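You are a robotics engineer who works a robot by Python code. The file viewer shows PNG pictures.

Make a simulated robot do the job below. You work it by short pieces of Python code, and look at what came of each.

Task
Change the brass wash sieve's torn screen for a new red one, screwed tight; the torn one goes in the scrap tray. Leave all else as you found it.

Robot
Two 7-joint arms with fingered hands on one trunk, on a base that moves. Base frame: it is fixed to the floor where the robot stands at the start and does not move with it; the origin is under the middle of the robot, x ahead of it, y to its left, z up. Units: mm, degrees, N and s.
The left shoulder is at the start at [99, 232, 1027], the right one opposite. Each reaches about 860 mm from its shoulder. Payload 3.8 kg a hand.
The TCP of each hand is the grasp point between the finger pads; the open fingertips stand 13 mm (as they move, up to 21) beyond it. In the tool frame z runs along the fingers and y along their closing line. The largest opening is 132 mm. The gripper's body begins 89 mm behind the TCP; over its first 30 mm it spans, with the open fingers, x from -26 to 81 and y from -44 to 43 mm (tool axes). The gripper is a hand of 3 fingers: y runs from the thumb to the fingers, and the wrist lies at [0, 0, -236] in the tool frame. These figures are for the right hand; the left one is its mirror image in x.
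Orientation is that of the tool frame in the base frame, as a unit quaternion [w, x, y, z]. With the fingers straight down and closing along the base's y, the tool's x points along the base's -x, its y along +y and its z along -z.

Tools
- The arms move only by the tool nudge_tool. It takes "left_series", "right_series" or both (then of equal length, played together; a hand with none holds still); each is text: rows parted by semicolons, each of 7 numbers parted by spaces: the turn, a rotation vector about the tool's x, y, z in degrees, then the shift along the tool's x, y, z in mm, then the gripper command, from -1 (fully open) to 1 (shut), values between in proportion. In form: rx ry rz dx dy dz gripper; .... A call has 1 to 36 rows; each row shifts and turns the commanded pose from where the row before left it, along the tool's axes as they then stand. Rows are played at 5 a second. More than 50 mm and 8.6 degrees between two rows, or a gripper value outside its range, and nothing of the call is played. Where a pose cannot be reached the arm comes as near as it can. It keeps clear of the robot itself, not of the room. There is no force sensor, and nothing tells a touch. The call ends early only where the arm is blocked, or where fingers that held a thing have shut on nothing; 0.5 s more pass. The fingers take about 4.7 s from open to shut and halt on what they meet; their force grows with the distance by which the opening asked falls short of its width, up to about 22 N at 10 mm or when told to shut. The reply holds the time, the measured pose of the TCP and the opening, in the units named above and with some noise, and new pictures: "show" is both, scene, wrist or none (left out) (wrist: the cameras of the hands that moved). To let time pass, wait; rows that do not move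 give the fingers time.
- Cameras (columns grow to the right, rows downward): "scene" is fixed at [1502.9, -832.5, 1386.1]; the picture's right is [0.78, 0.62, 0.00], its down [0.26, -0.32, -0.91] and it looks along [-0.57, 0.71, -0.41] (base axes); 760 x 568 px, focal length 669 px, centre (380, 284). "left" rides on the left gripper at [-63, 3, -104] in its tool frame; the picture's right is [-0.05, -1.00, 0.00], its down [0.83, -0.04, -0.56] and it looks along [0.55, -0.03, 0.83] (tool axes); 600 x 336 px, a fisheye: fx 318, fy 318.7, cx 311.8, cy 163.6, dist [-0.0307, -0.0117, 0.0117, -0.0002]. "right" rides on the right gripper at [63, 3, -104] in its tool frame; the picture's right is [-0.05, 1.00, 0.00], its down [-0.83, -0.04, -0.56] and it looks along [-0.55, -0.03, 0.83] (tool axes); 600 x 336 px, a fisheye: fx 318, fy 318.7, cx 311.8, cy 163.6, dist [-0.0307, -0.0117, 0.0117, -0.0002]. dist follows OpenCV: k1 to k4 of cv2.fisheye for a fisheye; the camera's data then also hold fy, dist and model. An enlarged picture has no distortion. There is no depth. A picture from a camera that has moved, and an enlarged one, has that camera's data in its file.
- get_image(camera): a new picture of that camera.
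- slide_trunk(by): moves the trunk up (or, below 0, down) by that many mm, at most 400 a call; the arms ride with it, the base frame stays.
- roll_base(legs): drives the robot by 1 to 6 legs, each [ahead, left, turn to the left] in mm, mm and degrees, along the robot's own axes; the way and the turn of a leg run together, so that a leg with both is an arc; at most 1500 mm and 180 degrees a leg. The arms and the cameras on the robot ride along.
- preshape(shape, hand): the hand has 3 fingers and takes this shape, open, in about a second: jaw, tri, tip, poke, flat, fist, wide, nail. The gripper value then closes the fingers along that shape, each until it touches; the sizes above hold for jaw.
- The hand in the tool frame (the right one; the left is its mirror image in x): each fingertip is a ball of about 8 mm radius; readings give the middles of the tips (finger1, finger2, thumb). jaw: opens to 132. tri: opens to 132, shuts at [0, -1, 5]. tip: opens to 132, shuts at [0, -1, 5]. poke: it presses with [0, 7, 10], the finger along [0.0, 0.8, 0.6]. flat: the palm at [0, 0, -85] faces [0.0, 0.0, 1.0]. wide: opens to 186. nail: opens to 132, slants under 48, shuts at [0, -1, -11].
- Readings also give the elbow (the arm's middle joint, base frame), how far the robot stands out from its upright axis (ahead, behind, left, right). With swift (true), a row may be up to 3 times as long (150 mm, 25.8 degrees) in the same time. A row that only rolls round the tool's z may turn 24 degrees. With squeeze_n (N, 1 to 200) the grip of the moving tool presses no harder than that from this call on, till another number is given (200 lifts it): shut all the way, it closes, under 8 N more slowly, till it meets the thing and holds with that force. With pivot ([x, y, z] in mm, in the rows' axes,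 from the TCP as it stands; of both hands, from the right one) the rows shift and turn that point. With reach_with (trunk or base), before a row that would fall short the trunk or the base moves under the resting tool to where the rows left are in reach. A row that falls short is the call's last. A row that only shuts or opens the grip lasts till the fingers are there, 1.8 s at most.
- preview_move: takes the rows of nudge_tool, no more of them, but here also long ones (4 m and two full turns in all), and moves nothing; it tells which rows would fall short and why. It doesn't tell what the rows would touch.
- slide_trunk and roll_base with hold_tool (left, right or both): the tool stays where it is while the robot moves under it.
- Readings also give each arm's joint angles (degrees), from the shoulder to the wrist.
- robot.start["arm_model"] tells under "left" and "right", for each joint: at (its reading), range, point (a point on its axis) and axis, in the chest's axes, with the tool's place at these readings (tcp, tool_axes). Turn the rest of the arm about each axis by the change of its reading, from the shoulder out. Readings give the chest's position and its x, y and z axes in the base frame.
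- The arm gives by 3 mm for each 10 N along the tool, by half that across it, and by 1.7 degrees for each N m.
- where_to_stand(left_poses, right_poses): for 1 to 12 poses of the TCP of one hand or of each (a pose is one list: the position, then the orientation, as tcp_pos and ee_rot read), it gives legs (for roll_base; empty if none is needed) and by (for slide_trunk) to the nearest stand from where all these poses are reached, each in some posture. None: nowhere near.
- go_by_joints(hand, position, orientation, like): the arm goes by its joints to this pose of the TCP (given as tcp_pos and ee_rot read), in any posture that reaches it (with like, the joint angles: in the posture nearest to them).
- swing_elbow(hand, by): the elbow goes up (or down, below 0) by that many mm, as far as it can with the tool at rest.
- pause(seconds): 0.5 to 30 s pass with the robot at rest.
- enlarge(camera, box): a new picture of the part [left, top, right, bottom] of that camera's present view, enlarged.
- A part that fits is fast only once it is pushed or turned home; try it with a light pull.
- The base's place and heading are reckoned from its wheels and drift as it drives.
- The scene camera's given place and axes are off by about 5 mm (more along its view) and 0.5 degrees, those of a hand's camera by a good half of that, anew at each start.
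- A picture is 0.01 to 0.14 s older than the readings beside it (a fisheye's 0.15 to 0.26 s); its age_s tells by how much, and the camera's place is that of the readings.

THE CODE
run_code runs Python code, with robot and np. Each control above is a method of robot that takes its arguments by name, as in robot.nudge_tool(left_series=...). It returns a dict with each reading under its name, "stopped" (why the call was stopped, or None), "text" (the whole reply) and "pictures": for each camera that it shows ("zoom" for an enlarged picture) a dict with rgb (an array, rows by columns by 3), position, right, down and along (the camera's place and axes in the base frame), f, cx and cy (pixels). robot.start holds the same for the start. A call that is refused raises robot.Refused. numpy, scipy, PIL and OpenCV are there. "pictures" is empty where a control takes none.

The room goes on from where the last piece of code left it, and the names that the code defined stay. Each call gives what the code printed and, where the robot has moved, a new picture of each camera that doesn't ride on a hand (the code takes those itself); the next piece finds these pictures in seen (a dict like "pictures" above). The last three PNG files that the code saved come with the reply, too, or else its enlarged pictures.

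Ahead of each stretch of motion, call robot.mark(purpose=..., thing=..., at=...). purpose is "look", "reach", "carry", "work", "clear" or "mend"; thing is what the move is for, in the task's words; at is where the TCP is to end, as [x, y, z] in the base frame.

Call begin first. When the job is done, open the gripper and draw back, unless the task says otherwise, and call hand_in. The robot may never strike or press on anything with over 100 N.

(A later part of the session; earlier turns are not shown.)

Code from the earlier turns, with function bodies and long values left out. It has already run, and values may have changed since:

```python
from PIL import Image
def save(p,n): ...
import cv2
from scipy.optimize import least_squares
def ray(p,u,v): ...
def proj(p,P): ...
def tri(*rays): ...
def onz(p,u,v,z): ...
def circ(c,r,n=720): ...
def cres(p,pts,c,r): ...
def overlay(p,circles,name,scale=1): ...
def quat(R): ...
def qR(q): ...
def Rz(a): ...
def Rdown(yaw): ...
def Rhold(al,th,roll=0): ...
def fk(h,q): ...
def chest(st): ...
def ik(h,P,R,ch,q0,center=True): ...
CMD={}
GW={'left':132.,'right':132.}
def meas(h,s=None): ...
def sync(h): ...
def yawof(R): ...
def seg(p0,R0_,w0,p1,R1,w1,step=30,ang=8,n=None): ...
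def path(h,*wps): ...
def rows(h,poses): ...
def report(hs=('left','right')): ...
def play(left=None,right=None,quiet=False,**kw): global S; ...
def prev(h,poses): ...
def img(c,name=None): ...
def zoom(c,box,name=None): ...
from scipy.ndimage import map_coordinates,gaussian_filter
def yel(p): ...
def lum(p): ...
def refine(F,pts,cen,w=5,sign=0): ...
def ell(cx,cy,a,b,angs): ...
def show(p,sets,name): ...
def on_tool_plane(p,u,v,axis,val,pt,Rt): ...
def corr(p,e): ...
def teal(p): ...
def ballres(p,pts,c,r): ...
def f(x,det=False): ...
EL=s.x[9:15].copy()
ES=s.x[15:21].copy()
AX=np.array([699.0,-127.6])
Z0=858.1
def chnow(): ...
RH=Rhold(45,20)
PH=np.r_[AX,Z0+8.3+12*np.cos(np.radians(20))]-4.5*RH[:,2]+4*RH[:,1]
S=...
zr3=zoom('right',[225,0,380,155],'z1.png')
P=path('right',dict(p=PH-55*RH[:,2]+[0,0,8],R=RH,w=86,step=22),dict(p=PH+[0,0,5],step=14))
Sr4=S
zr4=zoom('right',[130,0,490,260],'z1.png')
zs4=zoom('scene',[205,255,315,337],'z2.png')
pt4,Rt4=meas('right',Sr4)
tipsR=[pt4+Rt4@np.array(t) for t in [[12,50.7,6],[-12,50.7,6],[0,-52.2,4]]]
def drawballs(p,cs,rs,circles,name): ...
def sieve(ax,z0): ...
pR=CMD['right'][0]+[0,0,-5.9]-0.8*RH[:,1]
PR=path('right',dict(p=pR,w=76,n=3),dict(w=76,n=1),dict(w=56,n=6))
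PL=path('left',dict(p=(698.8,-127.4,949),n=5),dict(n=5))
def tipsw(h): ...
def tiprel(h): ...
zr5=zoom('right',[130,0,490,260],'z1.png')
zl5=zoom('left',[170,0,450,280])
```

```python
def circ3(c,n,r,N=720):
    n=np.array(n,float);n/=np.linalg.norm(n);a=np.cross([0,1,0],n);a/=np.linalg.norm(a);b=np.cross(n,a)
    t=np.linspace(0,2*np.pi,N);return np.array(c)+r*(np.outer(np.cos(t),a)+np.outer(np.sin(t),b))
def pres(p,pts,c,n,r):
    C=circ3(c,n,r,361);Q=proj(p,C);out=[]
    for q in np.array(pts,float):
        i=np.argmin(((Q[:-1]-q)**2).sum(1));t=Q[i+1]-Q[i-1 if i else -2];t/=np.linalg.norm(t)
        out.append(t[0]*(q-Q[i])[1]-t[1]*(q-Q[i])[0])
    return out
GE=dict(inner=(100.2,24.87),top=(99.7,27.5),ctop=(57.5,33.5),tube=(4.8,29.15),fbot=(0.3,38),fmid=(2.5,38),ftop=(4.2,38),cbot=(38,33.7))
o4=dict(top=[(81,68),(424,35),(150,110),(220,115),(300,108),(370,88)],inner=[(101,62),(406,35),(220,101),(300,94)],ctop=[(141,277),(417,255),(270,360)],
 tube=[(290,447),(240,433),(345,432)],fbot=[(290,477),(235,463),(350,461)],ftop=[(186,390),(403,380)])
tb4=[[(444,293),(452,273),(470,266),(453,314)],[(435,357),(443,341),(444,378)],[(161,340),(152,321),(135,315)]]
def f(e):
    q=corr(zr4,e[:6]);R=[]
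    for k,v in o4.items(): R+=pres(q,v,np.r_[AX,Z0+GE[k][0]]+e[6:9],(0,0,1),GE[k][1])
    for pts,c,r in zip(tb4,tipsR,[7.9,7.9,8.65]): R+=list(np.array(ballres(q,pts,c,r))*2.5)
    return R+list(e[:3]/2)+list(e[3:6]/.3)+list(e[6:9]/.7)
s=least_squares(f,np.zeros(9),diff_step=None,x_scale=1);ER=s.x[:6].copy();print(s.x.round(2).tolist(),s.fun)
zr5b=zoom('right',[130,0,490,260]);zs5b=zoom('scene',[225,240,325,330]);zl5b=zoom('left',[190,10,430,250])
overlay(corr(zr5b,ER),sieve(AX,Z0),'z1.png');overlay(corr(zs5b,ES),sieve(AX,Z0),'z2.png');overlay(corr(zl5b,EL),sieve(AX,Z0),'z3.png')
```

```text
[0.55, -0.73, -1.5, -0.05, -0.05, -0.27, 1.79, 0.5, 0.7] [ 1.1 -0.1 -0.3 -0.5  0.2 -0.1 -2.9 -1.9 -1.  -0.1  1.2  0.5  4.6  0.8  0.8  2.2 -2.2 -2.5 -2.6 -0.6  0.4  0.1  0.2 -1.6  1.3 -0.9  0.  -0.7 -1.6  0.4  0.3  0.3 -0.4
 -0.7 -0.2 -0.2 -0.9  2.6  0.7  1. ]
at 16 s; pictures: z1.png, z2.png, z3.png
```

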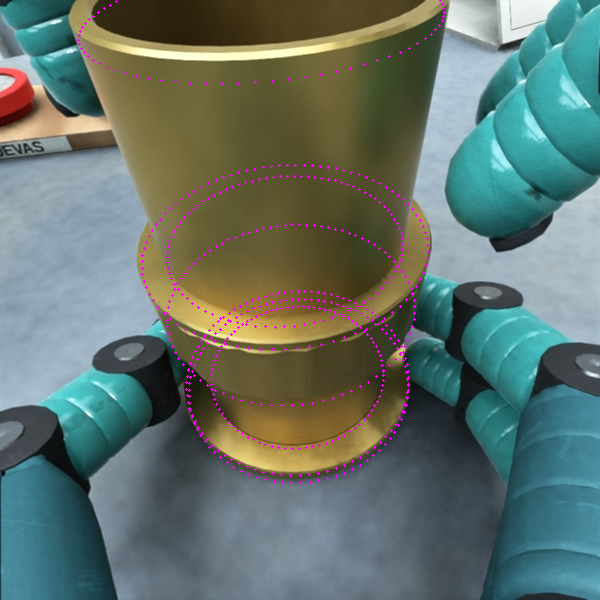

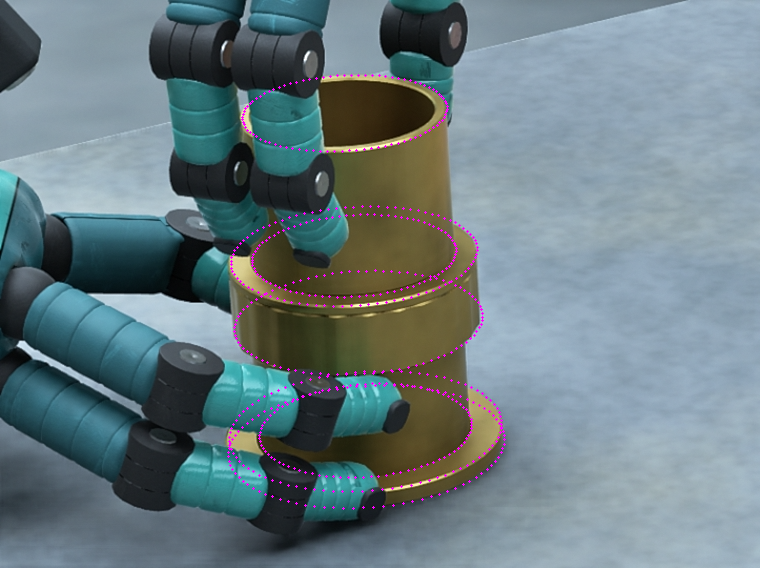

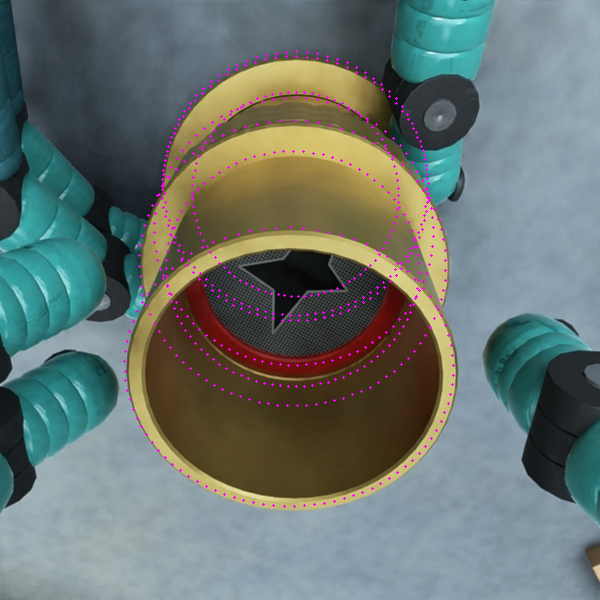

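```python
YAW=-160.
def turn(d,dz=0,step=15,w=None,dxy=(0,0)):
    global YAW
    p,R=CMD['left'];n=int(np.ceil(abs(d)/step));w=GW['left'] if w is None else w
    YAW+=d
    return [(p+np.array([dxy[0],dxy[1],dz])*t,R@Rz(-d*t),w) for t in np.arange(1,n+1)/n]
def look():
    a=zoom('right',[130,0,490,260],'z1.png');b=zoom('scene',[225,240,325,330]);c=zoom('left',[190,10,430,250],'z3.png')
    overlay(corr(b,ES),[((*AX,Z0),38),((*AX,Z0+58),33.2)],'z2.png');return a,b,c
pL=CMD['left'][0]+[-0.5,1.0,0]
robot.mark(purpose='reach',thing='top of the brass wash sieve',at=pL.tolist())
play(left=path('left',dict(p=pL,w=0,n=1),dict(n=1),dict(n=1)))
L0=look()
robot.mark(purpose='work',thing='top of the brass wash sieve (unscrew)',at=pL.tolist())
play(left=turn(60,0.3,step=8))
tiprel('right');tiprel('left')
L1=look()
```

```text
t 17.4 stopped None chest [218.8, -116.3, 1012.2]
left pos [ 699.5 -128.   948.7] err [ 1.2 -1.6 -0.3] roterr [-0.13, 0.09, 0.28] w 48.4 
  tips [[-12.0, 32.2, 6.9], [12.1, 32.8, 6.3], [-0.9, -33.5, 3.4]] q [123.0, 87.5, -63.9, 112.7, -68.6, 103.4, -157.8] elbow [682.9, 159.9, 1104.4]
right pos [ 699.  -134.   879.7] err [ 0.7 -1.1  1.4] roterr [-0.27, -0.08, 0.33] w 57.9 
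  tips [[12.4, 34.2, 5.1], [-12.5, 40.6, 4.4], [0.3, -38.7, 4.2]] q [101.0, 29.8, -64.3, 105.2, 50.0, -33.1, 115.6] elbow [370.0, -528.4, 917.1]
t 19.4 stopped None chest [218.6, -116.4, 1012.7]
left pos [ 698.8 -127.4  949.4] err [ 0.5 -1.   0.1] roterr [0.07, -0.09, 0.18] w 46.2 
  tips [[-11.8, 33.1, 4.7], [11.7, 31.1, 5.0], [0.0, -31.8, 3.5]] q [127.8, 88.4, -70.0, 113.2, -67.8, 101.4, -98.4] elbow [677.9, 164.5, 1115.7]
right pos [ 699.1 -133.7  879.7] err [ 0.8 -0.8  1.4] roterr [-0.21, -0.05, 0.24] w 57.9 
  tips [[12.0, 33.3, 5.4], [-12.1, 39.6, 5.1], [0.3, -38.7, 4.2]] q [100.9, 29.7, -64.3, 105.1, 49.9, -33.0, 115.6] elbow [370.0, -528.4, 917.1]
right tip r [38.  44.2 34.3] h [31.1  8.6 20.3]
left tip r [34.9 33.1 32. ] h [86.6 86.4 87.8]
at 19 s; pictures: scene, z1.png, z3.png, z2.png
```

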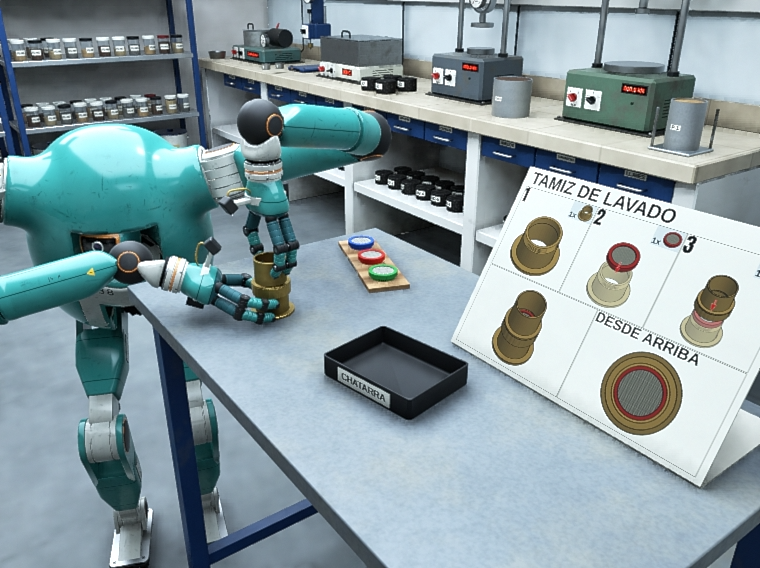

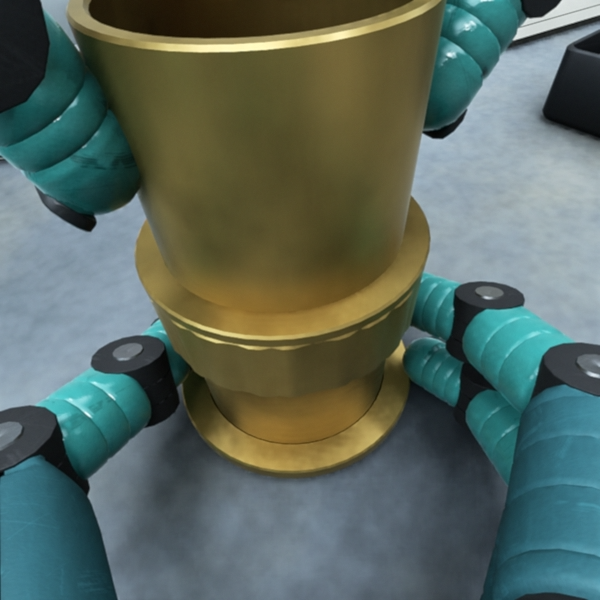

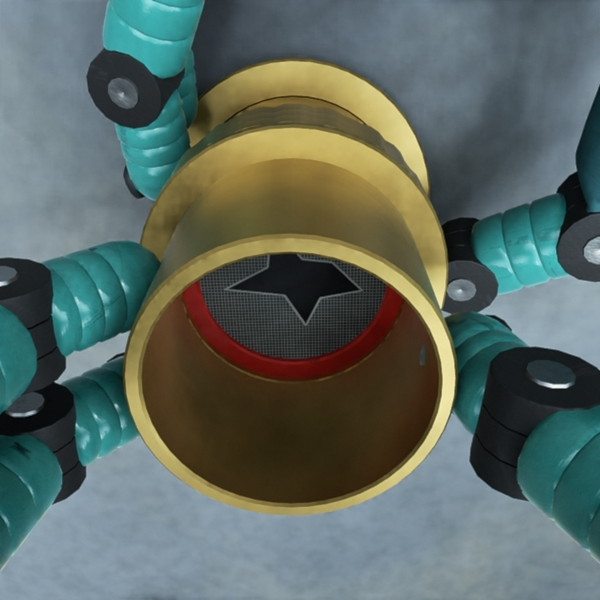

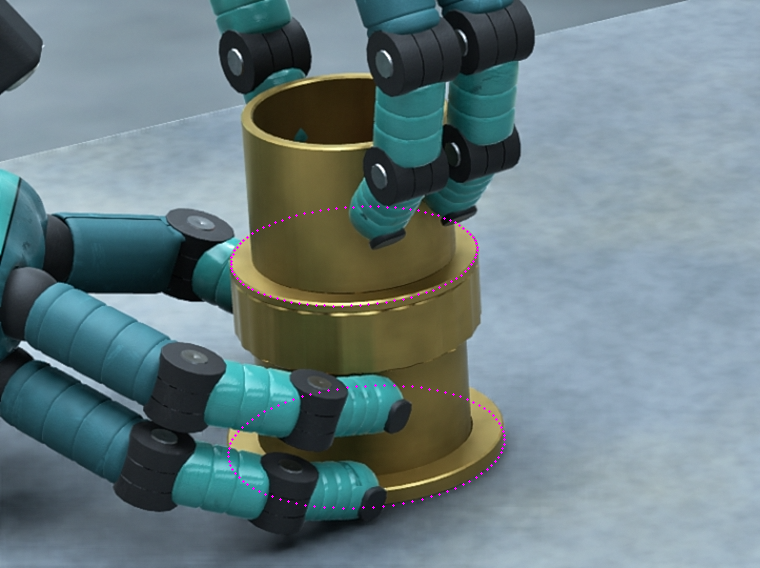

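```python
def samp(p,P):
    sh=P.shape[:-1];q=proj(p,P.reshape(-1,3)).astype(np.float32)
    return cv2.remap(p['rgb'],q[:,0].reshape(sh),q[:,1].reshape(sh),cv2.INTER_LINEAR)
def topview(p,z,c=None,half=45,n=300):
    c=AX if c is None else c;t=np.linspace(-half,half,n);X,Y=np.meshgrid(t,-t)
    return samp(p,np.dstack([X+c[0],Y+c[1],np.full_like(X,z)]))
def unwrap(p,r0,h0,r1,h1,n=50,c=None,a0=-180):
    c=AX if c is None else c;A,T=np.meshgrid(np.radians(np.arange(a0,a0+360,.4)),np.linspace(0,1,n));r=r0+(r1-r0)*T
    return samp(p,np.dstack([c[0]+r*np.cos(A),c[1]+r*np.sin(A),Z0+h0+(h1-h0)*T]))
def hp(im,s=14,g=900):
    a=np.log(im.astype(float).mean(2)+10);d=gaussian_filter(a,1.2)-gaussian_filter(a,(1.2,s))
    return np.repeat(np.clip(128+g*d,0,255).astype(np.uint8)[...,None],3,2)
def compare(Ls,name='c.png'):
    tv=np.hstack([topview(corr(l[2],EL),Z0+54) for l in Ls]+[np.zeros((300,300,3),np.uint8)]*(3-len(Ls)))
    o=[tv]
    for l in Ls: o.append(hp(unwrap(corr(l[0],ER),27.5,95,27.5,60,90,c=AX+[1.8,.5],a0=-315),40,700))
    for l in Ls: o.append(hp(unwrap(corr(l[0],ER),30,4.8,37,4.8,30,c=AX+[1.8,.5],a0=-315),20,1200))
    for l in Ls: o.append(hp(unwrap(corr(l[2],EL),24.9,97,24.9,65,70,a0=-315),40,900))
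    Image.fromarray(np.vstack(o)).save(name)
compare([L0,L1])
```

```text
at 19 s; pictures: c.png
```

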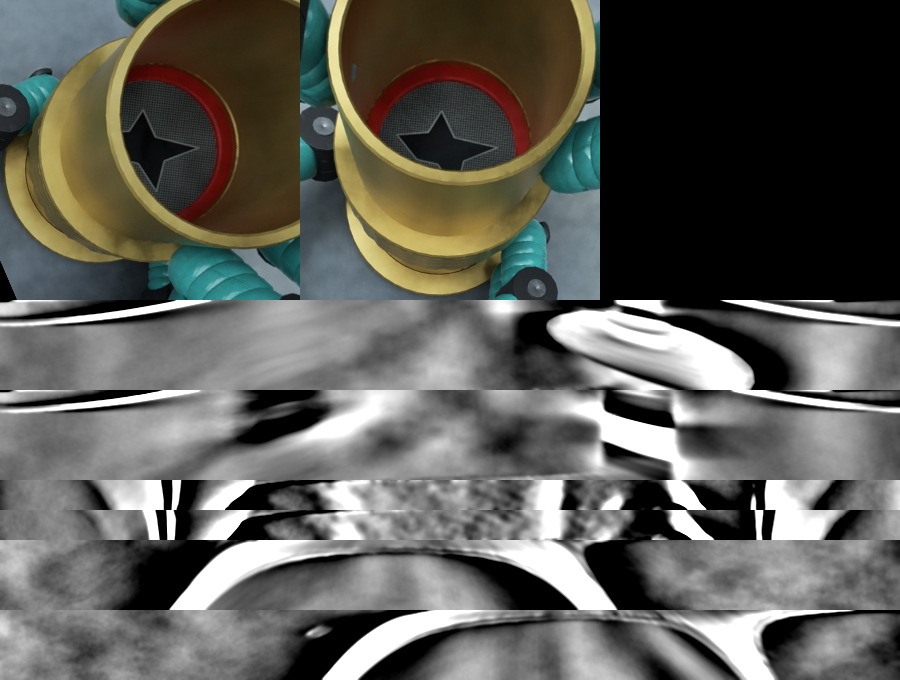

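```python
def tex(p,yaw,c=None):
    im=unwrap(corr(p,EL),24.9,96,24.9,66,70,a0=yaw,c=c)
    a=np.log(im.astype(float).mean(2)+10);return gaussian_filter(a,1.5)-gaussian_filter(a,10)
def slip(pa,ya,pb,yb):
    A=tex(pa,ya)[:,370:530].astype(np.float32);B=tex(pb,yb)[:,220:680].astype(np.float32)
    m=cv2.matchTemplate(B,A[8:-8],cv2.TM_CCOEFF_NORMED);i=np.unravel_index(m.argmax(),m.shape)
    return (i[1]-150)*.4,(i[0]-8)*30/70,float(m.max())
print(slip(L0[2],-160,L1[2],-100))
def heights(l):
    # front profile of collar and flange in the right camera
    p=corr(l[0],ER);c=AX+[1.8,.5]
    im=unwrap(p,33.0,45,33.0,72,271,c=c,a0=-315)[:,435:465].astype(float).mean((1,2))
    hc=45+np.argmin(np.gradient(gaussian_filter(im,2)))*.1
    im=unwrap(p,29.15,0,29.15,12,121,c=c,a0=-315)[:,435:465].astype(float).mean((1,2))
    hf=np.argmin(gaussian_filter(im,2)-gaussian_filter(im,10))*.1
    return round(hc,1),round(hf,1),round(hc-hf,1)
print(heights([zr4]),heights([zr5]),heights(L0),heights(L1))
Image.fromarray(np.vstack([np.hstack([L0[2]['rgb'],L1[2]['rgb']]),np.hstack([L0[0]['rgb'],L1[0]['rgb']])])).save('c.png')
```

```text
(np.float64(-14.4), np.float64(-3.4285714285714284), 0.290082722902298)
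(np.float64(55.4), np.float64(4.9), np.float64(50.5)) (np.float64(55.6), np.float64(3.9), np.float64(51.7)) (np.float64(55.9), np.float64(4.4), np.float64(51.5)) (np.float64(57.0), np.float64(5.3), np.float64(51.7))
at 19 s; pictures: c.png
```

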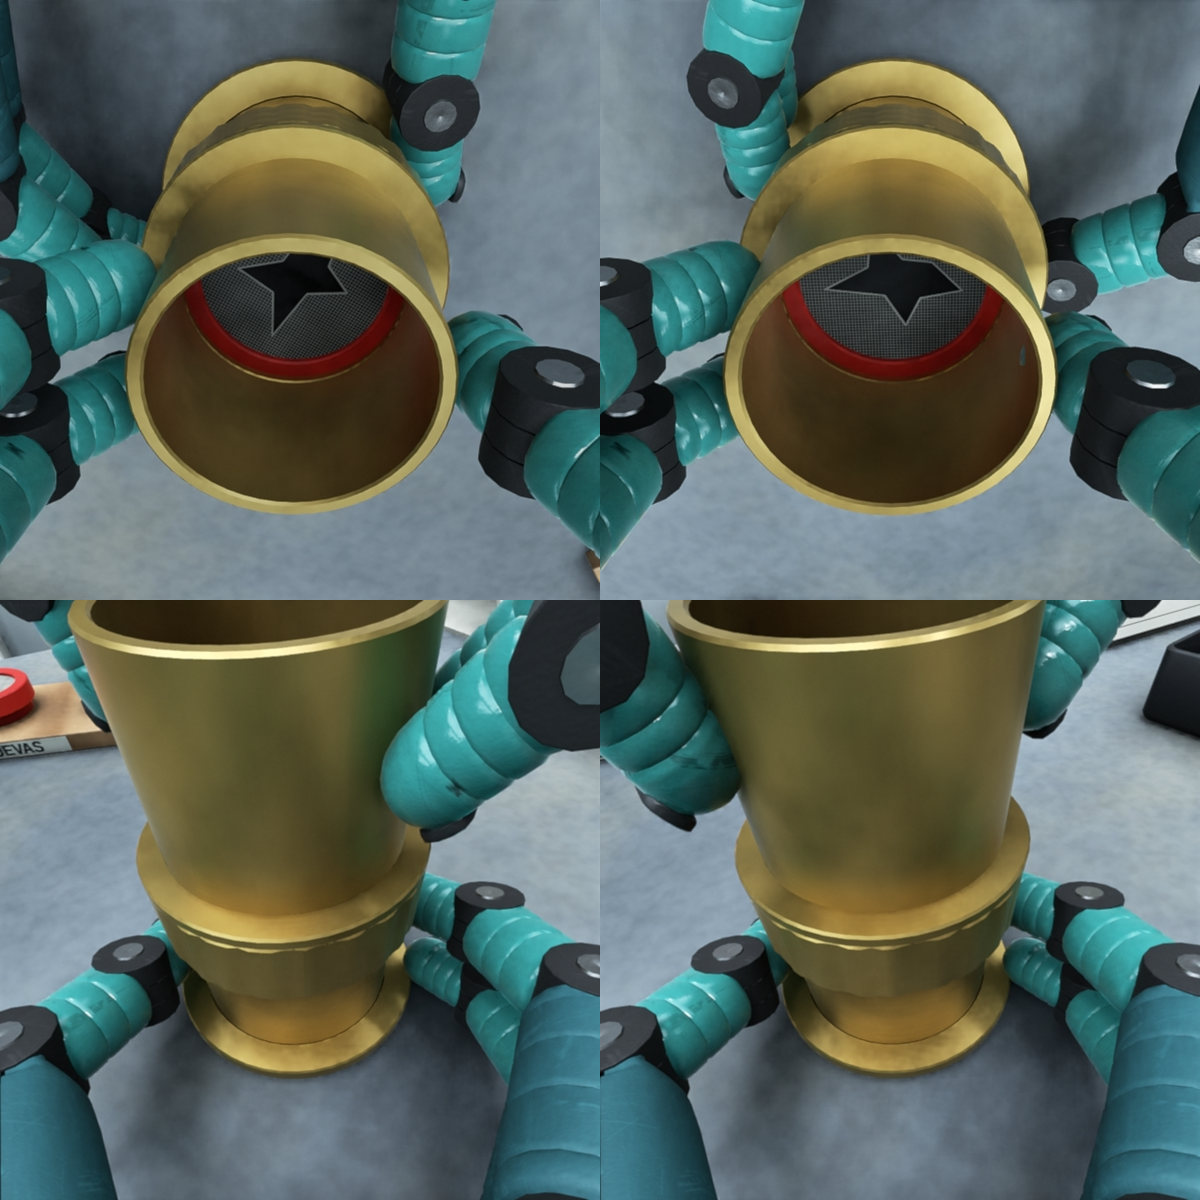

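```python
play(left=turn(260,2.0,step=16))
tiprel('right');tiprel('left')
L2=look();print(heights(L2),slip(L1[2],-100,L2[2],160))
compare([L0,L1,L2],'z3.png')
```

```text
t 23.3 stopped None chest [218.2, -116.9, 1013.8]
left pos [ 700.  -127.1  949.3] err [ 1.7 -0.7 -2. ] roterr [0.02, 0.11, -0.04] w 45.4 
  tips [[-12.8, 31.1, 5.0], [11.7, 31.1, 5.0], [0.0, -31.8, 3.5]] q [141.6, 89.4, -87.3, 112.9, -65.5, 96.4, 158.7] elbow [669.1, 167.9, 1139.1]
right pos [ 697.9 -133.5  880.8] err [-0.4 -0.6  2.5] roterr [-0.27, -0.08, 0.33] w 57.8 
  tips [[12.0, 33.3, 5.4], [-12.1, 39.6, 5.1], [0.3, -38.7, 4.2]] q [100.8, 29.7, -64.3, 105.1, 49.9, -33.0, 115.6] elbow [370.0, -528.4, 917.1]
right tip r [36.9 43.2 35.3] h [32.2  9.8 21.4]
left tip r [32.6 32.8 32.6] h [86.2 86.2 87.7]
(np.float64(61.4), np.float64(5.8), np.float64(55.6)) (np.float64(-40.0), np.float64(3.4285714285714284), 0.2735549211502075)
at 23 s; pictures: scene, z1.png, z2.png, z3.png
```

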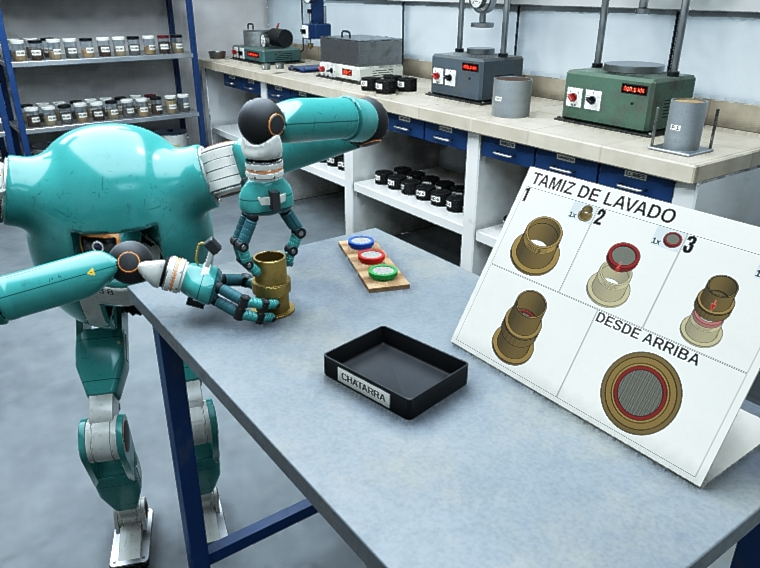

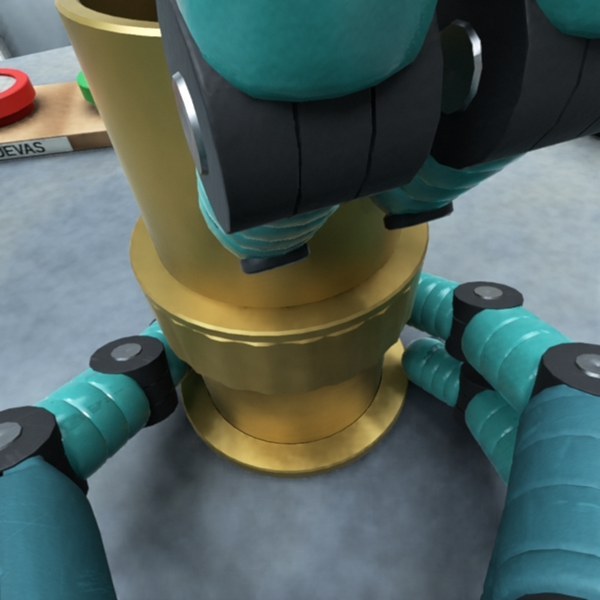

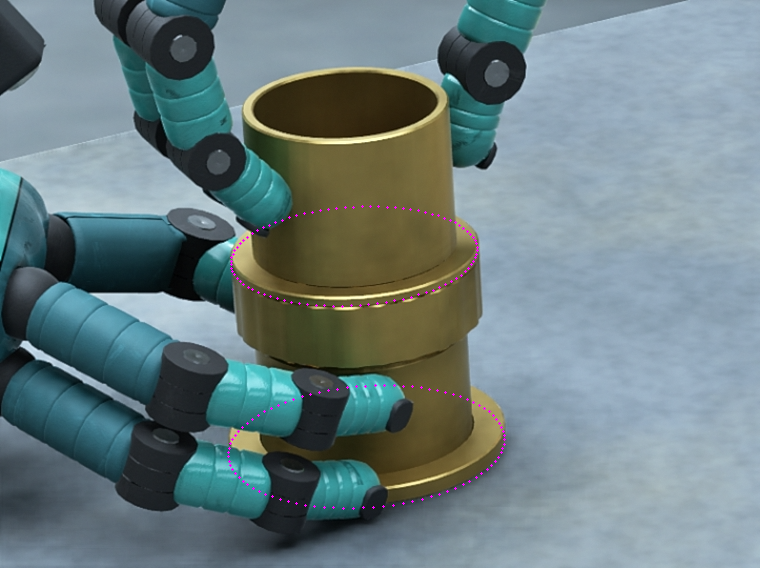

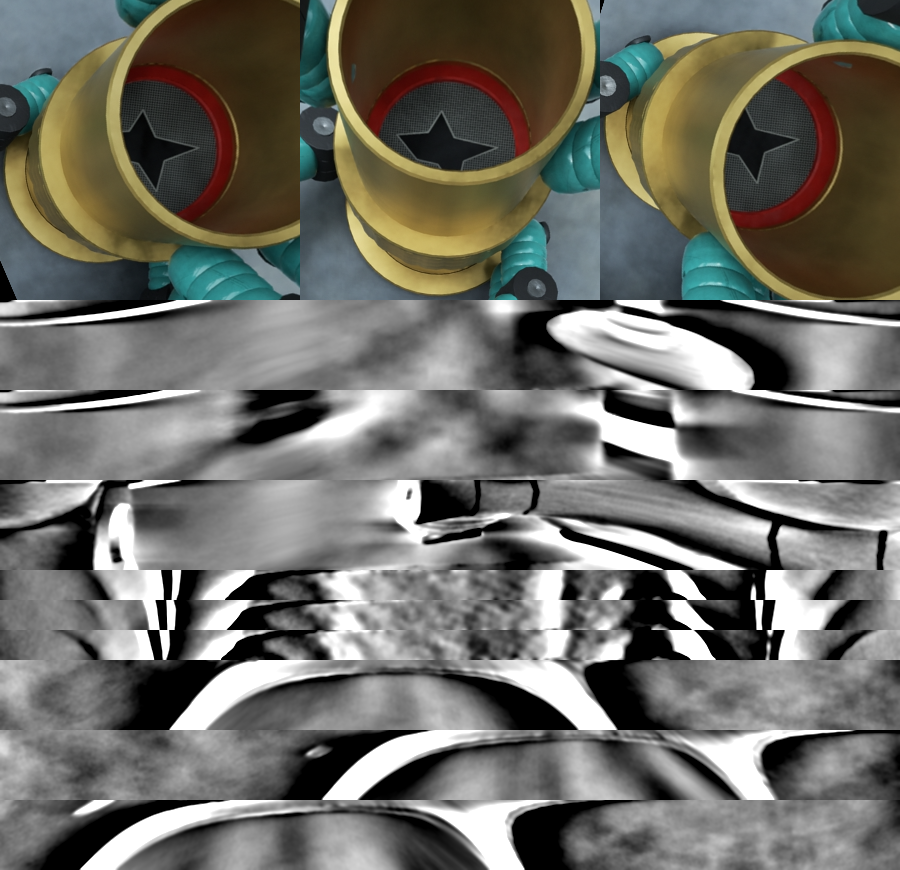

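```python
def hold(h,w,n=1): return [(CMD[h][0],CMD[h][1],w)]*n
robot.mark(purpose='work',thing='top of the brass wash sieve (unscrew)',at=(CMD['left'][0]+[0,0,3]).tolist())
P=hold('left',64)+turn(-320,0,step=23,w=64)
P+=[(P[-1][0],P[-1][1],0)]*2
play(left=P)
L3=look();print(heights(L3))
play(left=turn(320,3.2,step=16))
tiprel('right');tiprel('left')
L4=look();print(heights(L4))
```

```text
t 28.8 stopped None chest [218.2, -116.7, 1013.6]
left pos [ 698.2 -125.8  950.9] err [-0.1  0.6 -0.4] roterr [-0.11, -0.02, 0.51] w 46.7 
  tips [[-12.3, 31.4, 5.4], [11.7, 31.3, 5.6], [0.0, -31.8, 3.5]] q [123.0, 87.8, -63.6, 112.9, -68.5, 103.5, -157.6] elbow [679.9, 160.5, 1108.0]
right pos [ 698.2 -133.8  881.1] err [-0.1 -0.9  2.8] roterr [-0.33, -0.1, 0.41] w 57.6 
  tips [[12.0, 33.3, 5.4], [-12.1, 39.6, 5.1], [-0.2, -39.1, 4.4]] q [101.0, 29.7, -64.3, 105.1, 50.0, -33.0, 115.6] elbow [368.6, -529.4, 918.6]
(np.float64(58.3), np.float64(6.0), np.float64(52.3))
t 33.2 stopped None chest [218.6, -115.9, 1012.3]
left pos [ 699.7 -126.2  952.8] err [ 1.4  0.2 -1.7] roterr [0.0, -0.0, 0.3] w 46.7 
  tips [[-12.3, 31.4, 5.4], [11.7, 31.3, 5.6], [0.0, -31.8, 3.5]] q [143.1, 89.3, -88.6, 112.6, -65.1, 96.5, 158.8] elbow [664.7, 162.2, 1144.4]
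right pos [ 698.3 -134.   881. ] err [ 0.  -1.1  2.7] roterr [-0.33, -0.1, 0.41] w 58.0 
  tips [[12.0, 33.3, 5.4], [-12.3, 39.9, 5.4], [-0.3, -38.0, 4.2]] q [101.0, 29.8, -64.3, 105.2, 50.1, -33.0, 115.5] elbow [367.0, -528.4, 918.1]
right tip r [37.5 44.2 34. ] h [32.5  9.7 21. ]
left tip r [32.2 32.  33.4] h [89.3 89.1 91.2]
(np.float64(63.0), np.float64(5.9), np.float64(57.1))
at 33 s; pictures: scene, z1.png, z3.png, z2.png
```

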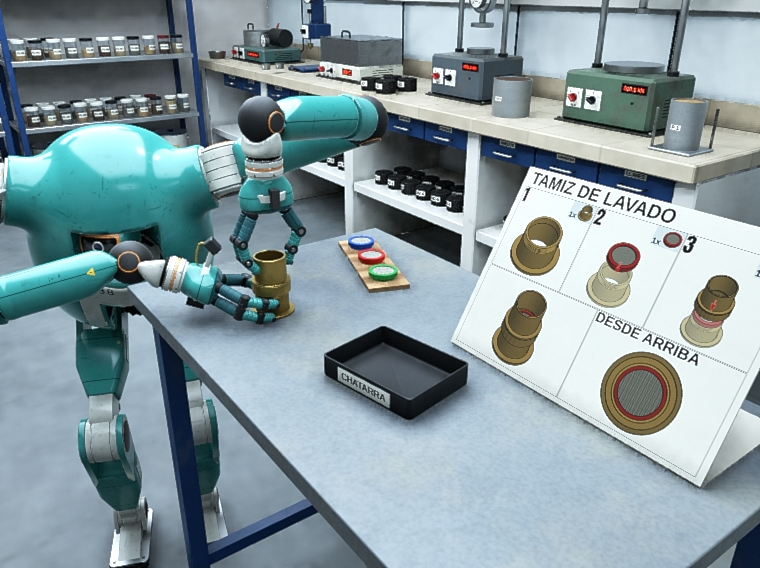

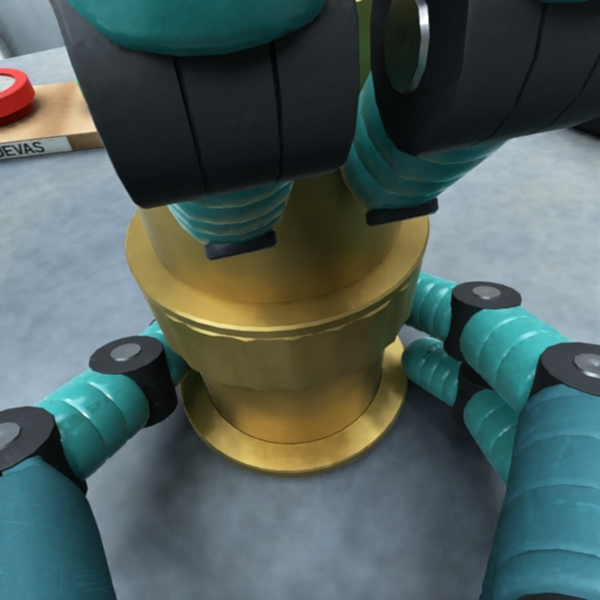

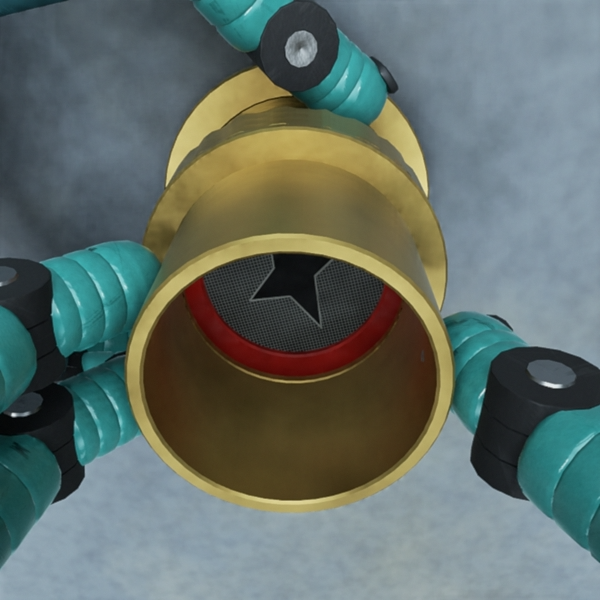

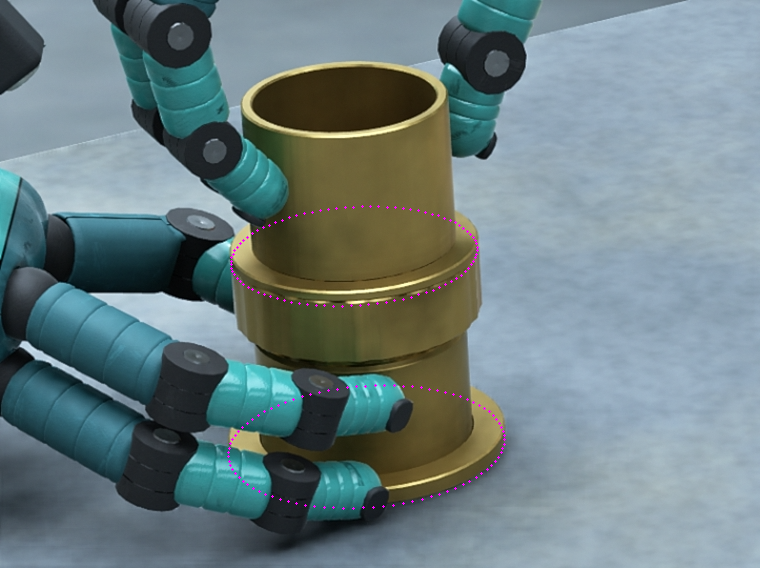

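```python
def strip(Ls,name='c.png'):
    Image.fromarray(np.hstack([l[1]['rgb'][50:520,225:510] for l in Ls])).save(name)
strip([L0,L1,L2,L3,L4])
def sch(l):
    a=l[1]['rgb'].astype(float).mean(2)
    def pk(u0,u1,v0,v1):
        g=gaussian_filter(a[v0:v1,u0:u1].mean(1),.8);i=int(np.argmax(g[1:-1]))+1
        return v0+i+.5*(g[i-1]-g[i+1])/(g[i-1]-2*g[i]+g[i+1])
    c=pk(384,390,255,318);f_=pk(398,404,480,510)
    return round(c,1),round(f_,1),round((f_-c)/3.45,2)
for l in [(0,zs5b),L0,L1,L2,L3,L4]: print(sch(l))
```

```text
(np.float64(301.7), np.float64(487.2), np.float64(53.78))
(np.float64(301.7), np.float64(487.2), np.float64(53.78))
(np.float64(300.0), np.float64(486.5), np.float64(54.07))
(np.float64(293.8), np.float64(485.4), np.float64(55.53))
(np.float64(293.9), np.float64(485.4), np.float64(55.53))
(np.float64(287.9), np.float64(485.7), np.float64(57.35))
at 33 s; pictures: c.png
```

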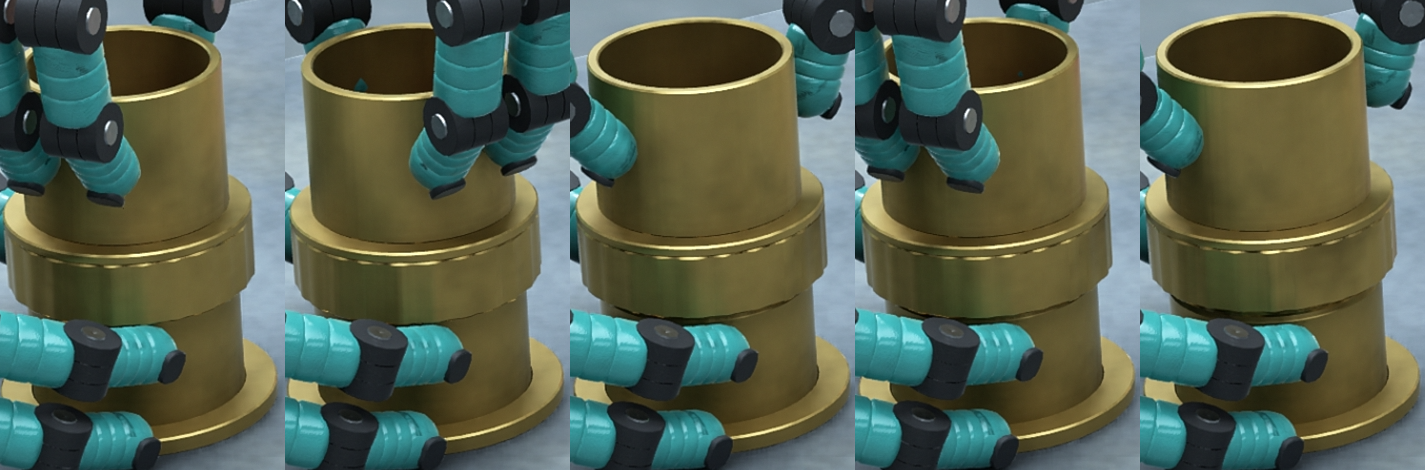

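```python
P=hold('left',64)+turn(-320,-1.0,step=23,w=64)
P+=[(P[-1][0],P[-1][1],0)]*2
play(left=P,quiet=True)
L5=look();print(sch(L5))
play(left=turn(160,2.0,step=16))
L6=look();print(sch(L6))
```

```text
(np.float64(288.5), np.float64(486.2), np.float64(57.32))
t 41.1 stopped None chest [218.5, -116.3, 1012.2]
left pos [ 699.1 -127.   954.8] err [ 0.8 -0.6 -0.7] roterr [-0.23, 0.11, 0.34] w 47.4 
  tips [[-11.9, 31.9, 5.1], [12.7, 31.1, 4.9], [0.5, -31.9, 4.6]] q [133.6, 89.0, -76.3, 112.6, -66.3, 99.9, 0.5] elbow [672.0, 164.6, 1125.5]
right pos [ 698.3 -133.8  881.2] err [ 0.  -0.9  2.9] roterr [-0.36, -0.11, 0.27] w 58.1 
  tips [[12.0, 33.3, 5.4], [-12.3, 39.9, 5.4], [0.5, -40.0, 4.5]] q [101.1, 29.7, -64.3, 105.1, 50.0, -33.0, 115.5] elbow [365.9, -529.0, 919.8]
(np.float64(282.3), np.float64(483.7), np.float64(58.38))
at 41 s; pictures: scene, z1.png, z3.png, z2.png
```

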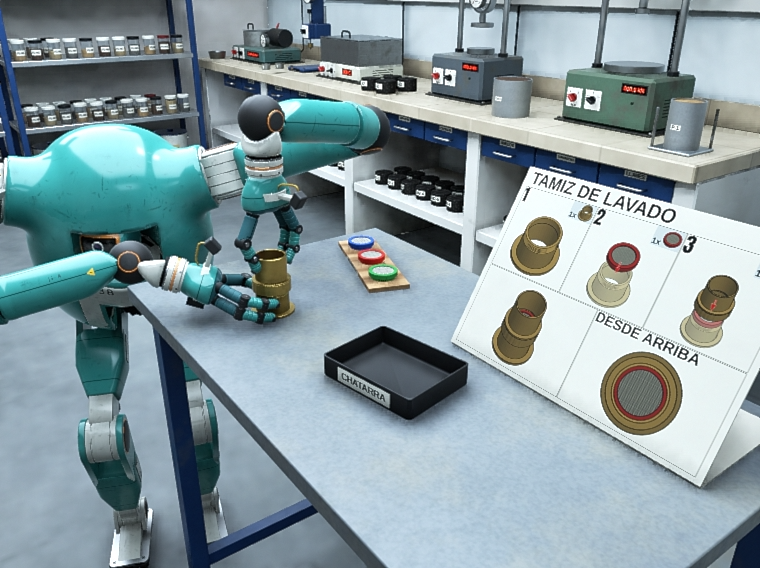

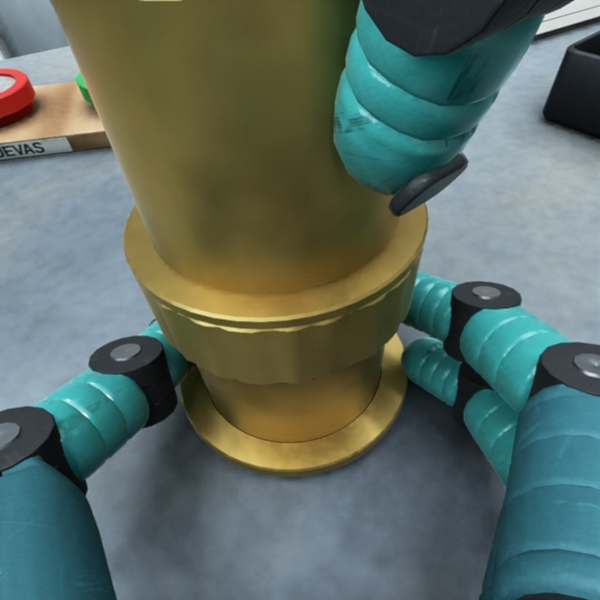

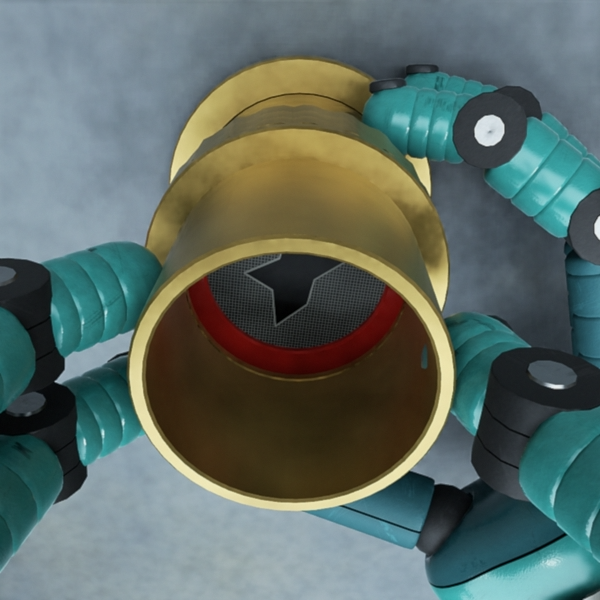

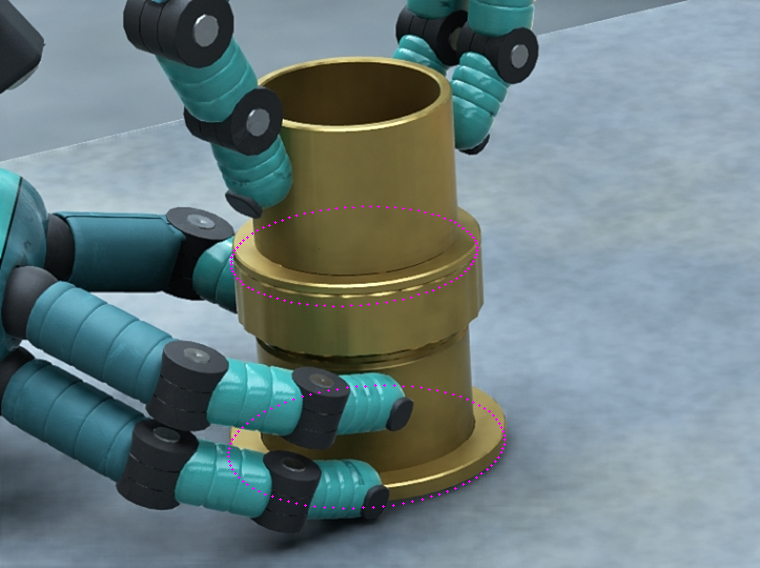

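```python
play(left=turn(160,1.2,step=16))
L7=look();print(sch(L7))
```

```text
t 43.6 stopped None chest [218.5, -116.1, 1012.2]
left pos [ 699.9 -125.7  955.5] err [ 1.6  0.7 -1.2] roterr [-0.23, 0.04, 0.3] w 46.9 
  tips [[-11.9, 31.9, 5.1], [12.7, 31.1, 4.9], [0.5, -31.9, 4.6]] q [142.8, 89.5, -87.6, 112.6, -65.0, 96.9, 159.0] elbow [665.4, 166.8, 1143.4]
right pos [ 698.3 -133.9  881. ] err [ 0.  -1.   2.7] roterr [-0.27, -0.08, 0.33] w 57.9 
  tips [[12.0, 33.3, 5.4], [-12.3, 39.9, 5.4], [0.5, -40.0, 4.5]] q [101.1, 29.7, -64.3, 105.1, 50.1, -33.0, 115.5] elbow [365.9, -529.0, 919.8]
(np.float64(281.8), np.float64(485.8), np.float64(59.12))
at 44 s; pictures: scene, z1.png, z3.png, z2.png
```

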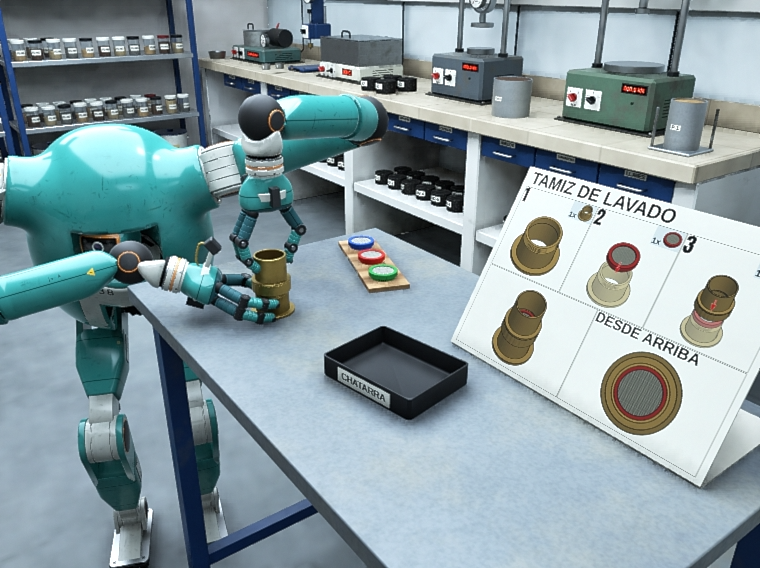

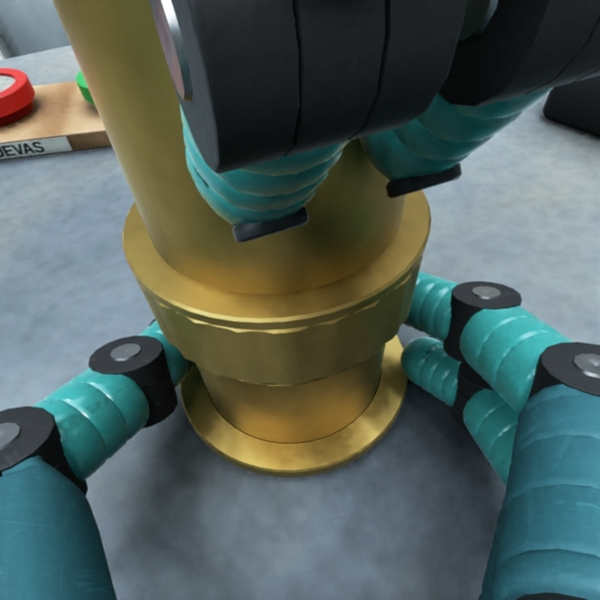

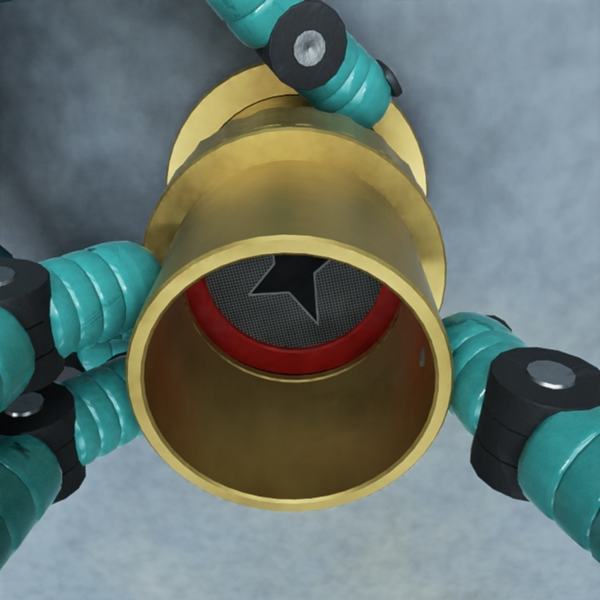

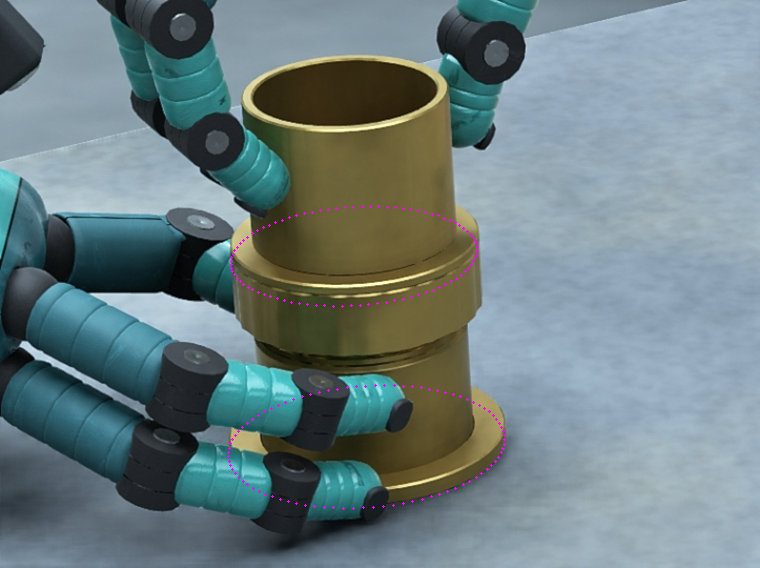

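```python
play(left=path('left',dict(p=CMD['left'][0]+[0,0,3],n=2)))
L8=look();print(sch(L8))
```

```text
t 44.2 stopped None chest [218.8, -116.1, 1012.1]
left pos [ 699.2 -127.8  956.2] err [ 0.9 -1.4 -3.5] roterr [-0.09, 0.13, 0.19] w 46.9 
  tips [[-11.9, 31.9, 5.1], [12.7, 31.1, 4.9], [0.5, -31.9, 4.6]] q [142.8, 89.3, -87.5, 112.4, -64.9, 97.2, 158.8] elbow [665.2, 164.3, 1141.1]
right pos [ 697.5 -133.3  880.9] err [-0.8 -0.4  2.6] roterr [-0.27, -0.08, 0.33] w 57.9 
  tips [[12.0, 33.3, 5.4], [-12.3, 39.9, 5.4], [0.5, -40.0, 4.5]] q [101.1, 29.8, -64.3, 105.1, 50.1, -33.0, 115.5] elbow [368.0, -530.0, 920.2]
(np.float64(280.6), np.float64(485.1), np.float64(59.3))
at 44 s; pictures: scene, z1.png, z3.png, z2.png
```

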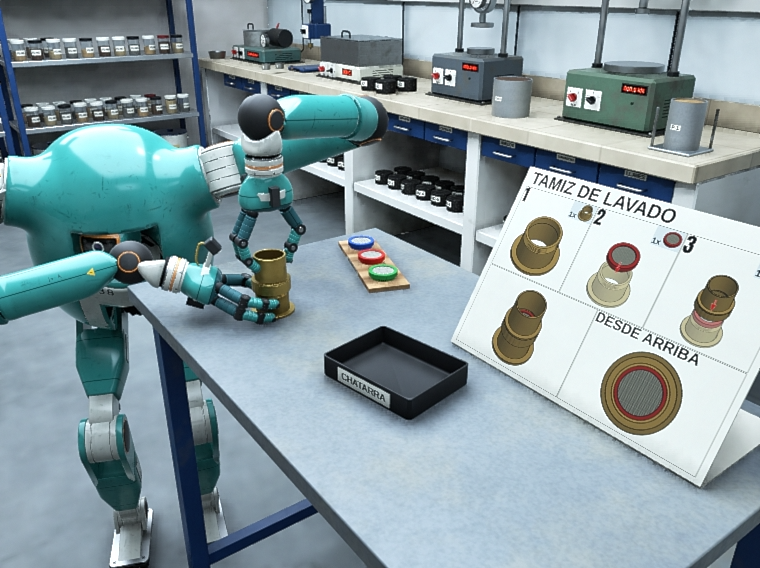

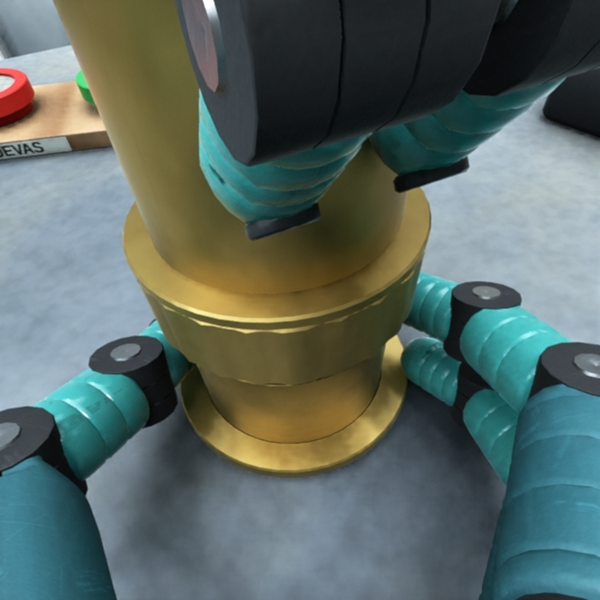

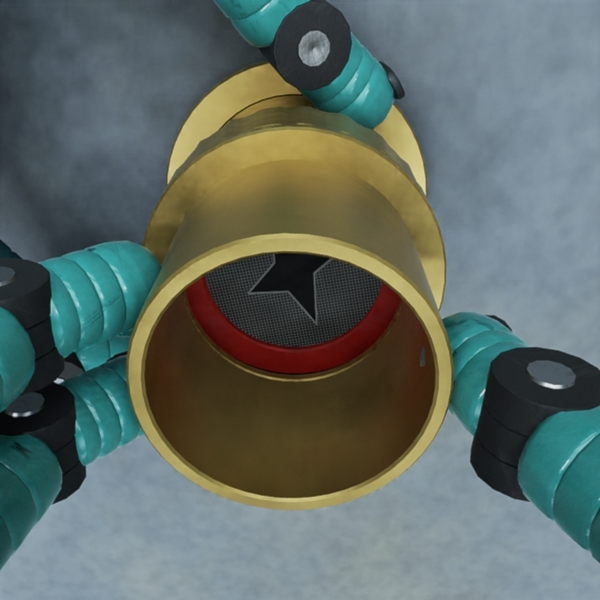

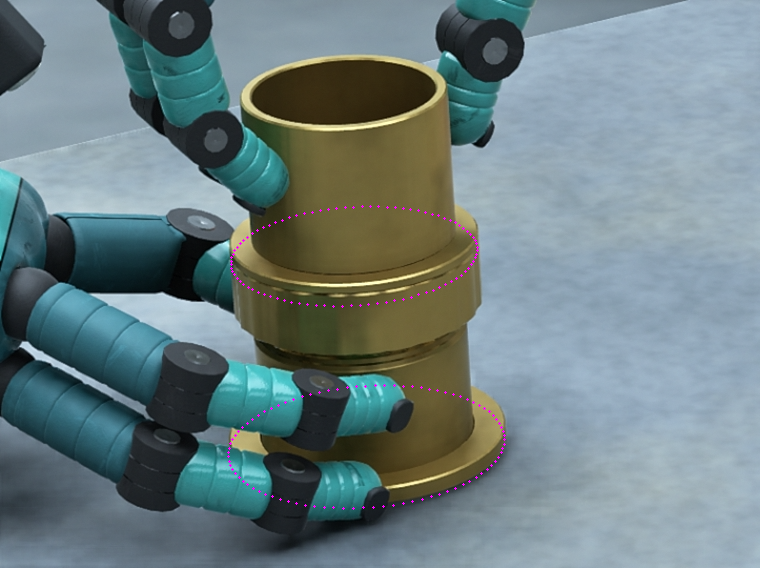

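```python
P=hold('left',64)+turn(-320,-4.5,step=23,w=64)
P+=[(P[-1][0],P[-1][1],0)]*2
play(left=P,quiet=True)
L9=look();print(sch(L9))
play(left=turn(160,3.0,step=16))
L10=look();print(sch(L10))
```

```text
(np.float64(283.1), np.float64(487.2), np.float64(59.16))
t 52.4 stopped None chest [218.4, -115.7, 1012.7]
left pos [ 698.3 -126.9  958. ] err [ 0.  -0.5 -0.2] roterr [-0.0, 0.23, 0.34] w 45.8 
  tips [[-11.7, 30.5, 4.9], [12.4, 31.5, 5.4], [-0.2, -31.1, 4.1]] q [132.7, 88.7, -74.7, 112.3, -66.3, 101.0, 0.7] elbow [672.9, 164.8, 1124.8]
right pos [ 698.8 -133.   879.6] err [ 0.5 -0.1  1.3] roterr [-0.29, -0.01, 0.29] w 57.6 
  tips [[12.0, 33.3, 5.4], [-11.8, 40.2, 4.7], [-0.6, -38.5, 4.1]] q [101.0, 29.7, -64.4, 105.0, 50.1, -32.9, 115.5] elbow [368.0, -530.0, 920.2]
(np.float64(266.4), np.float64(486.3), np.float64(63.72))
at 52 s; pictures: scene, z1.png, z3.png, z2.png
```

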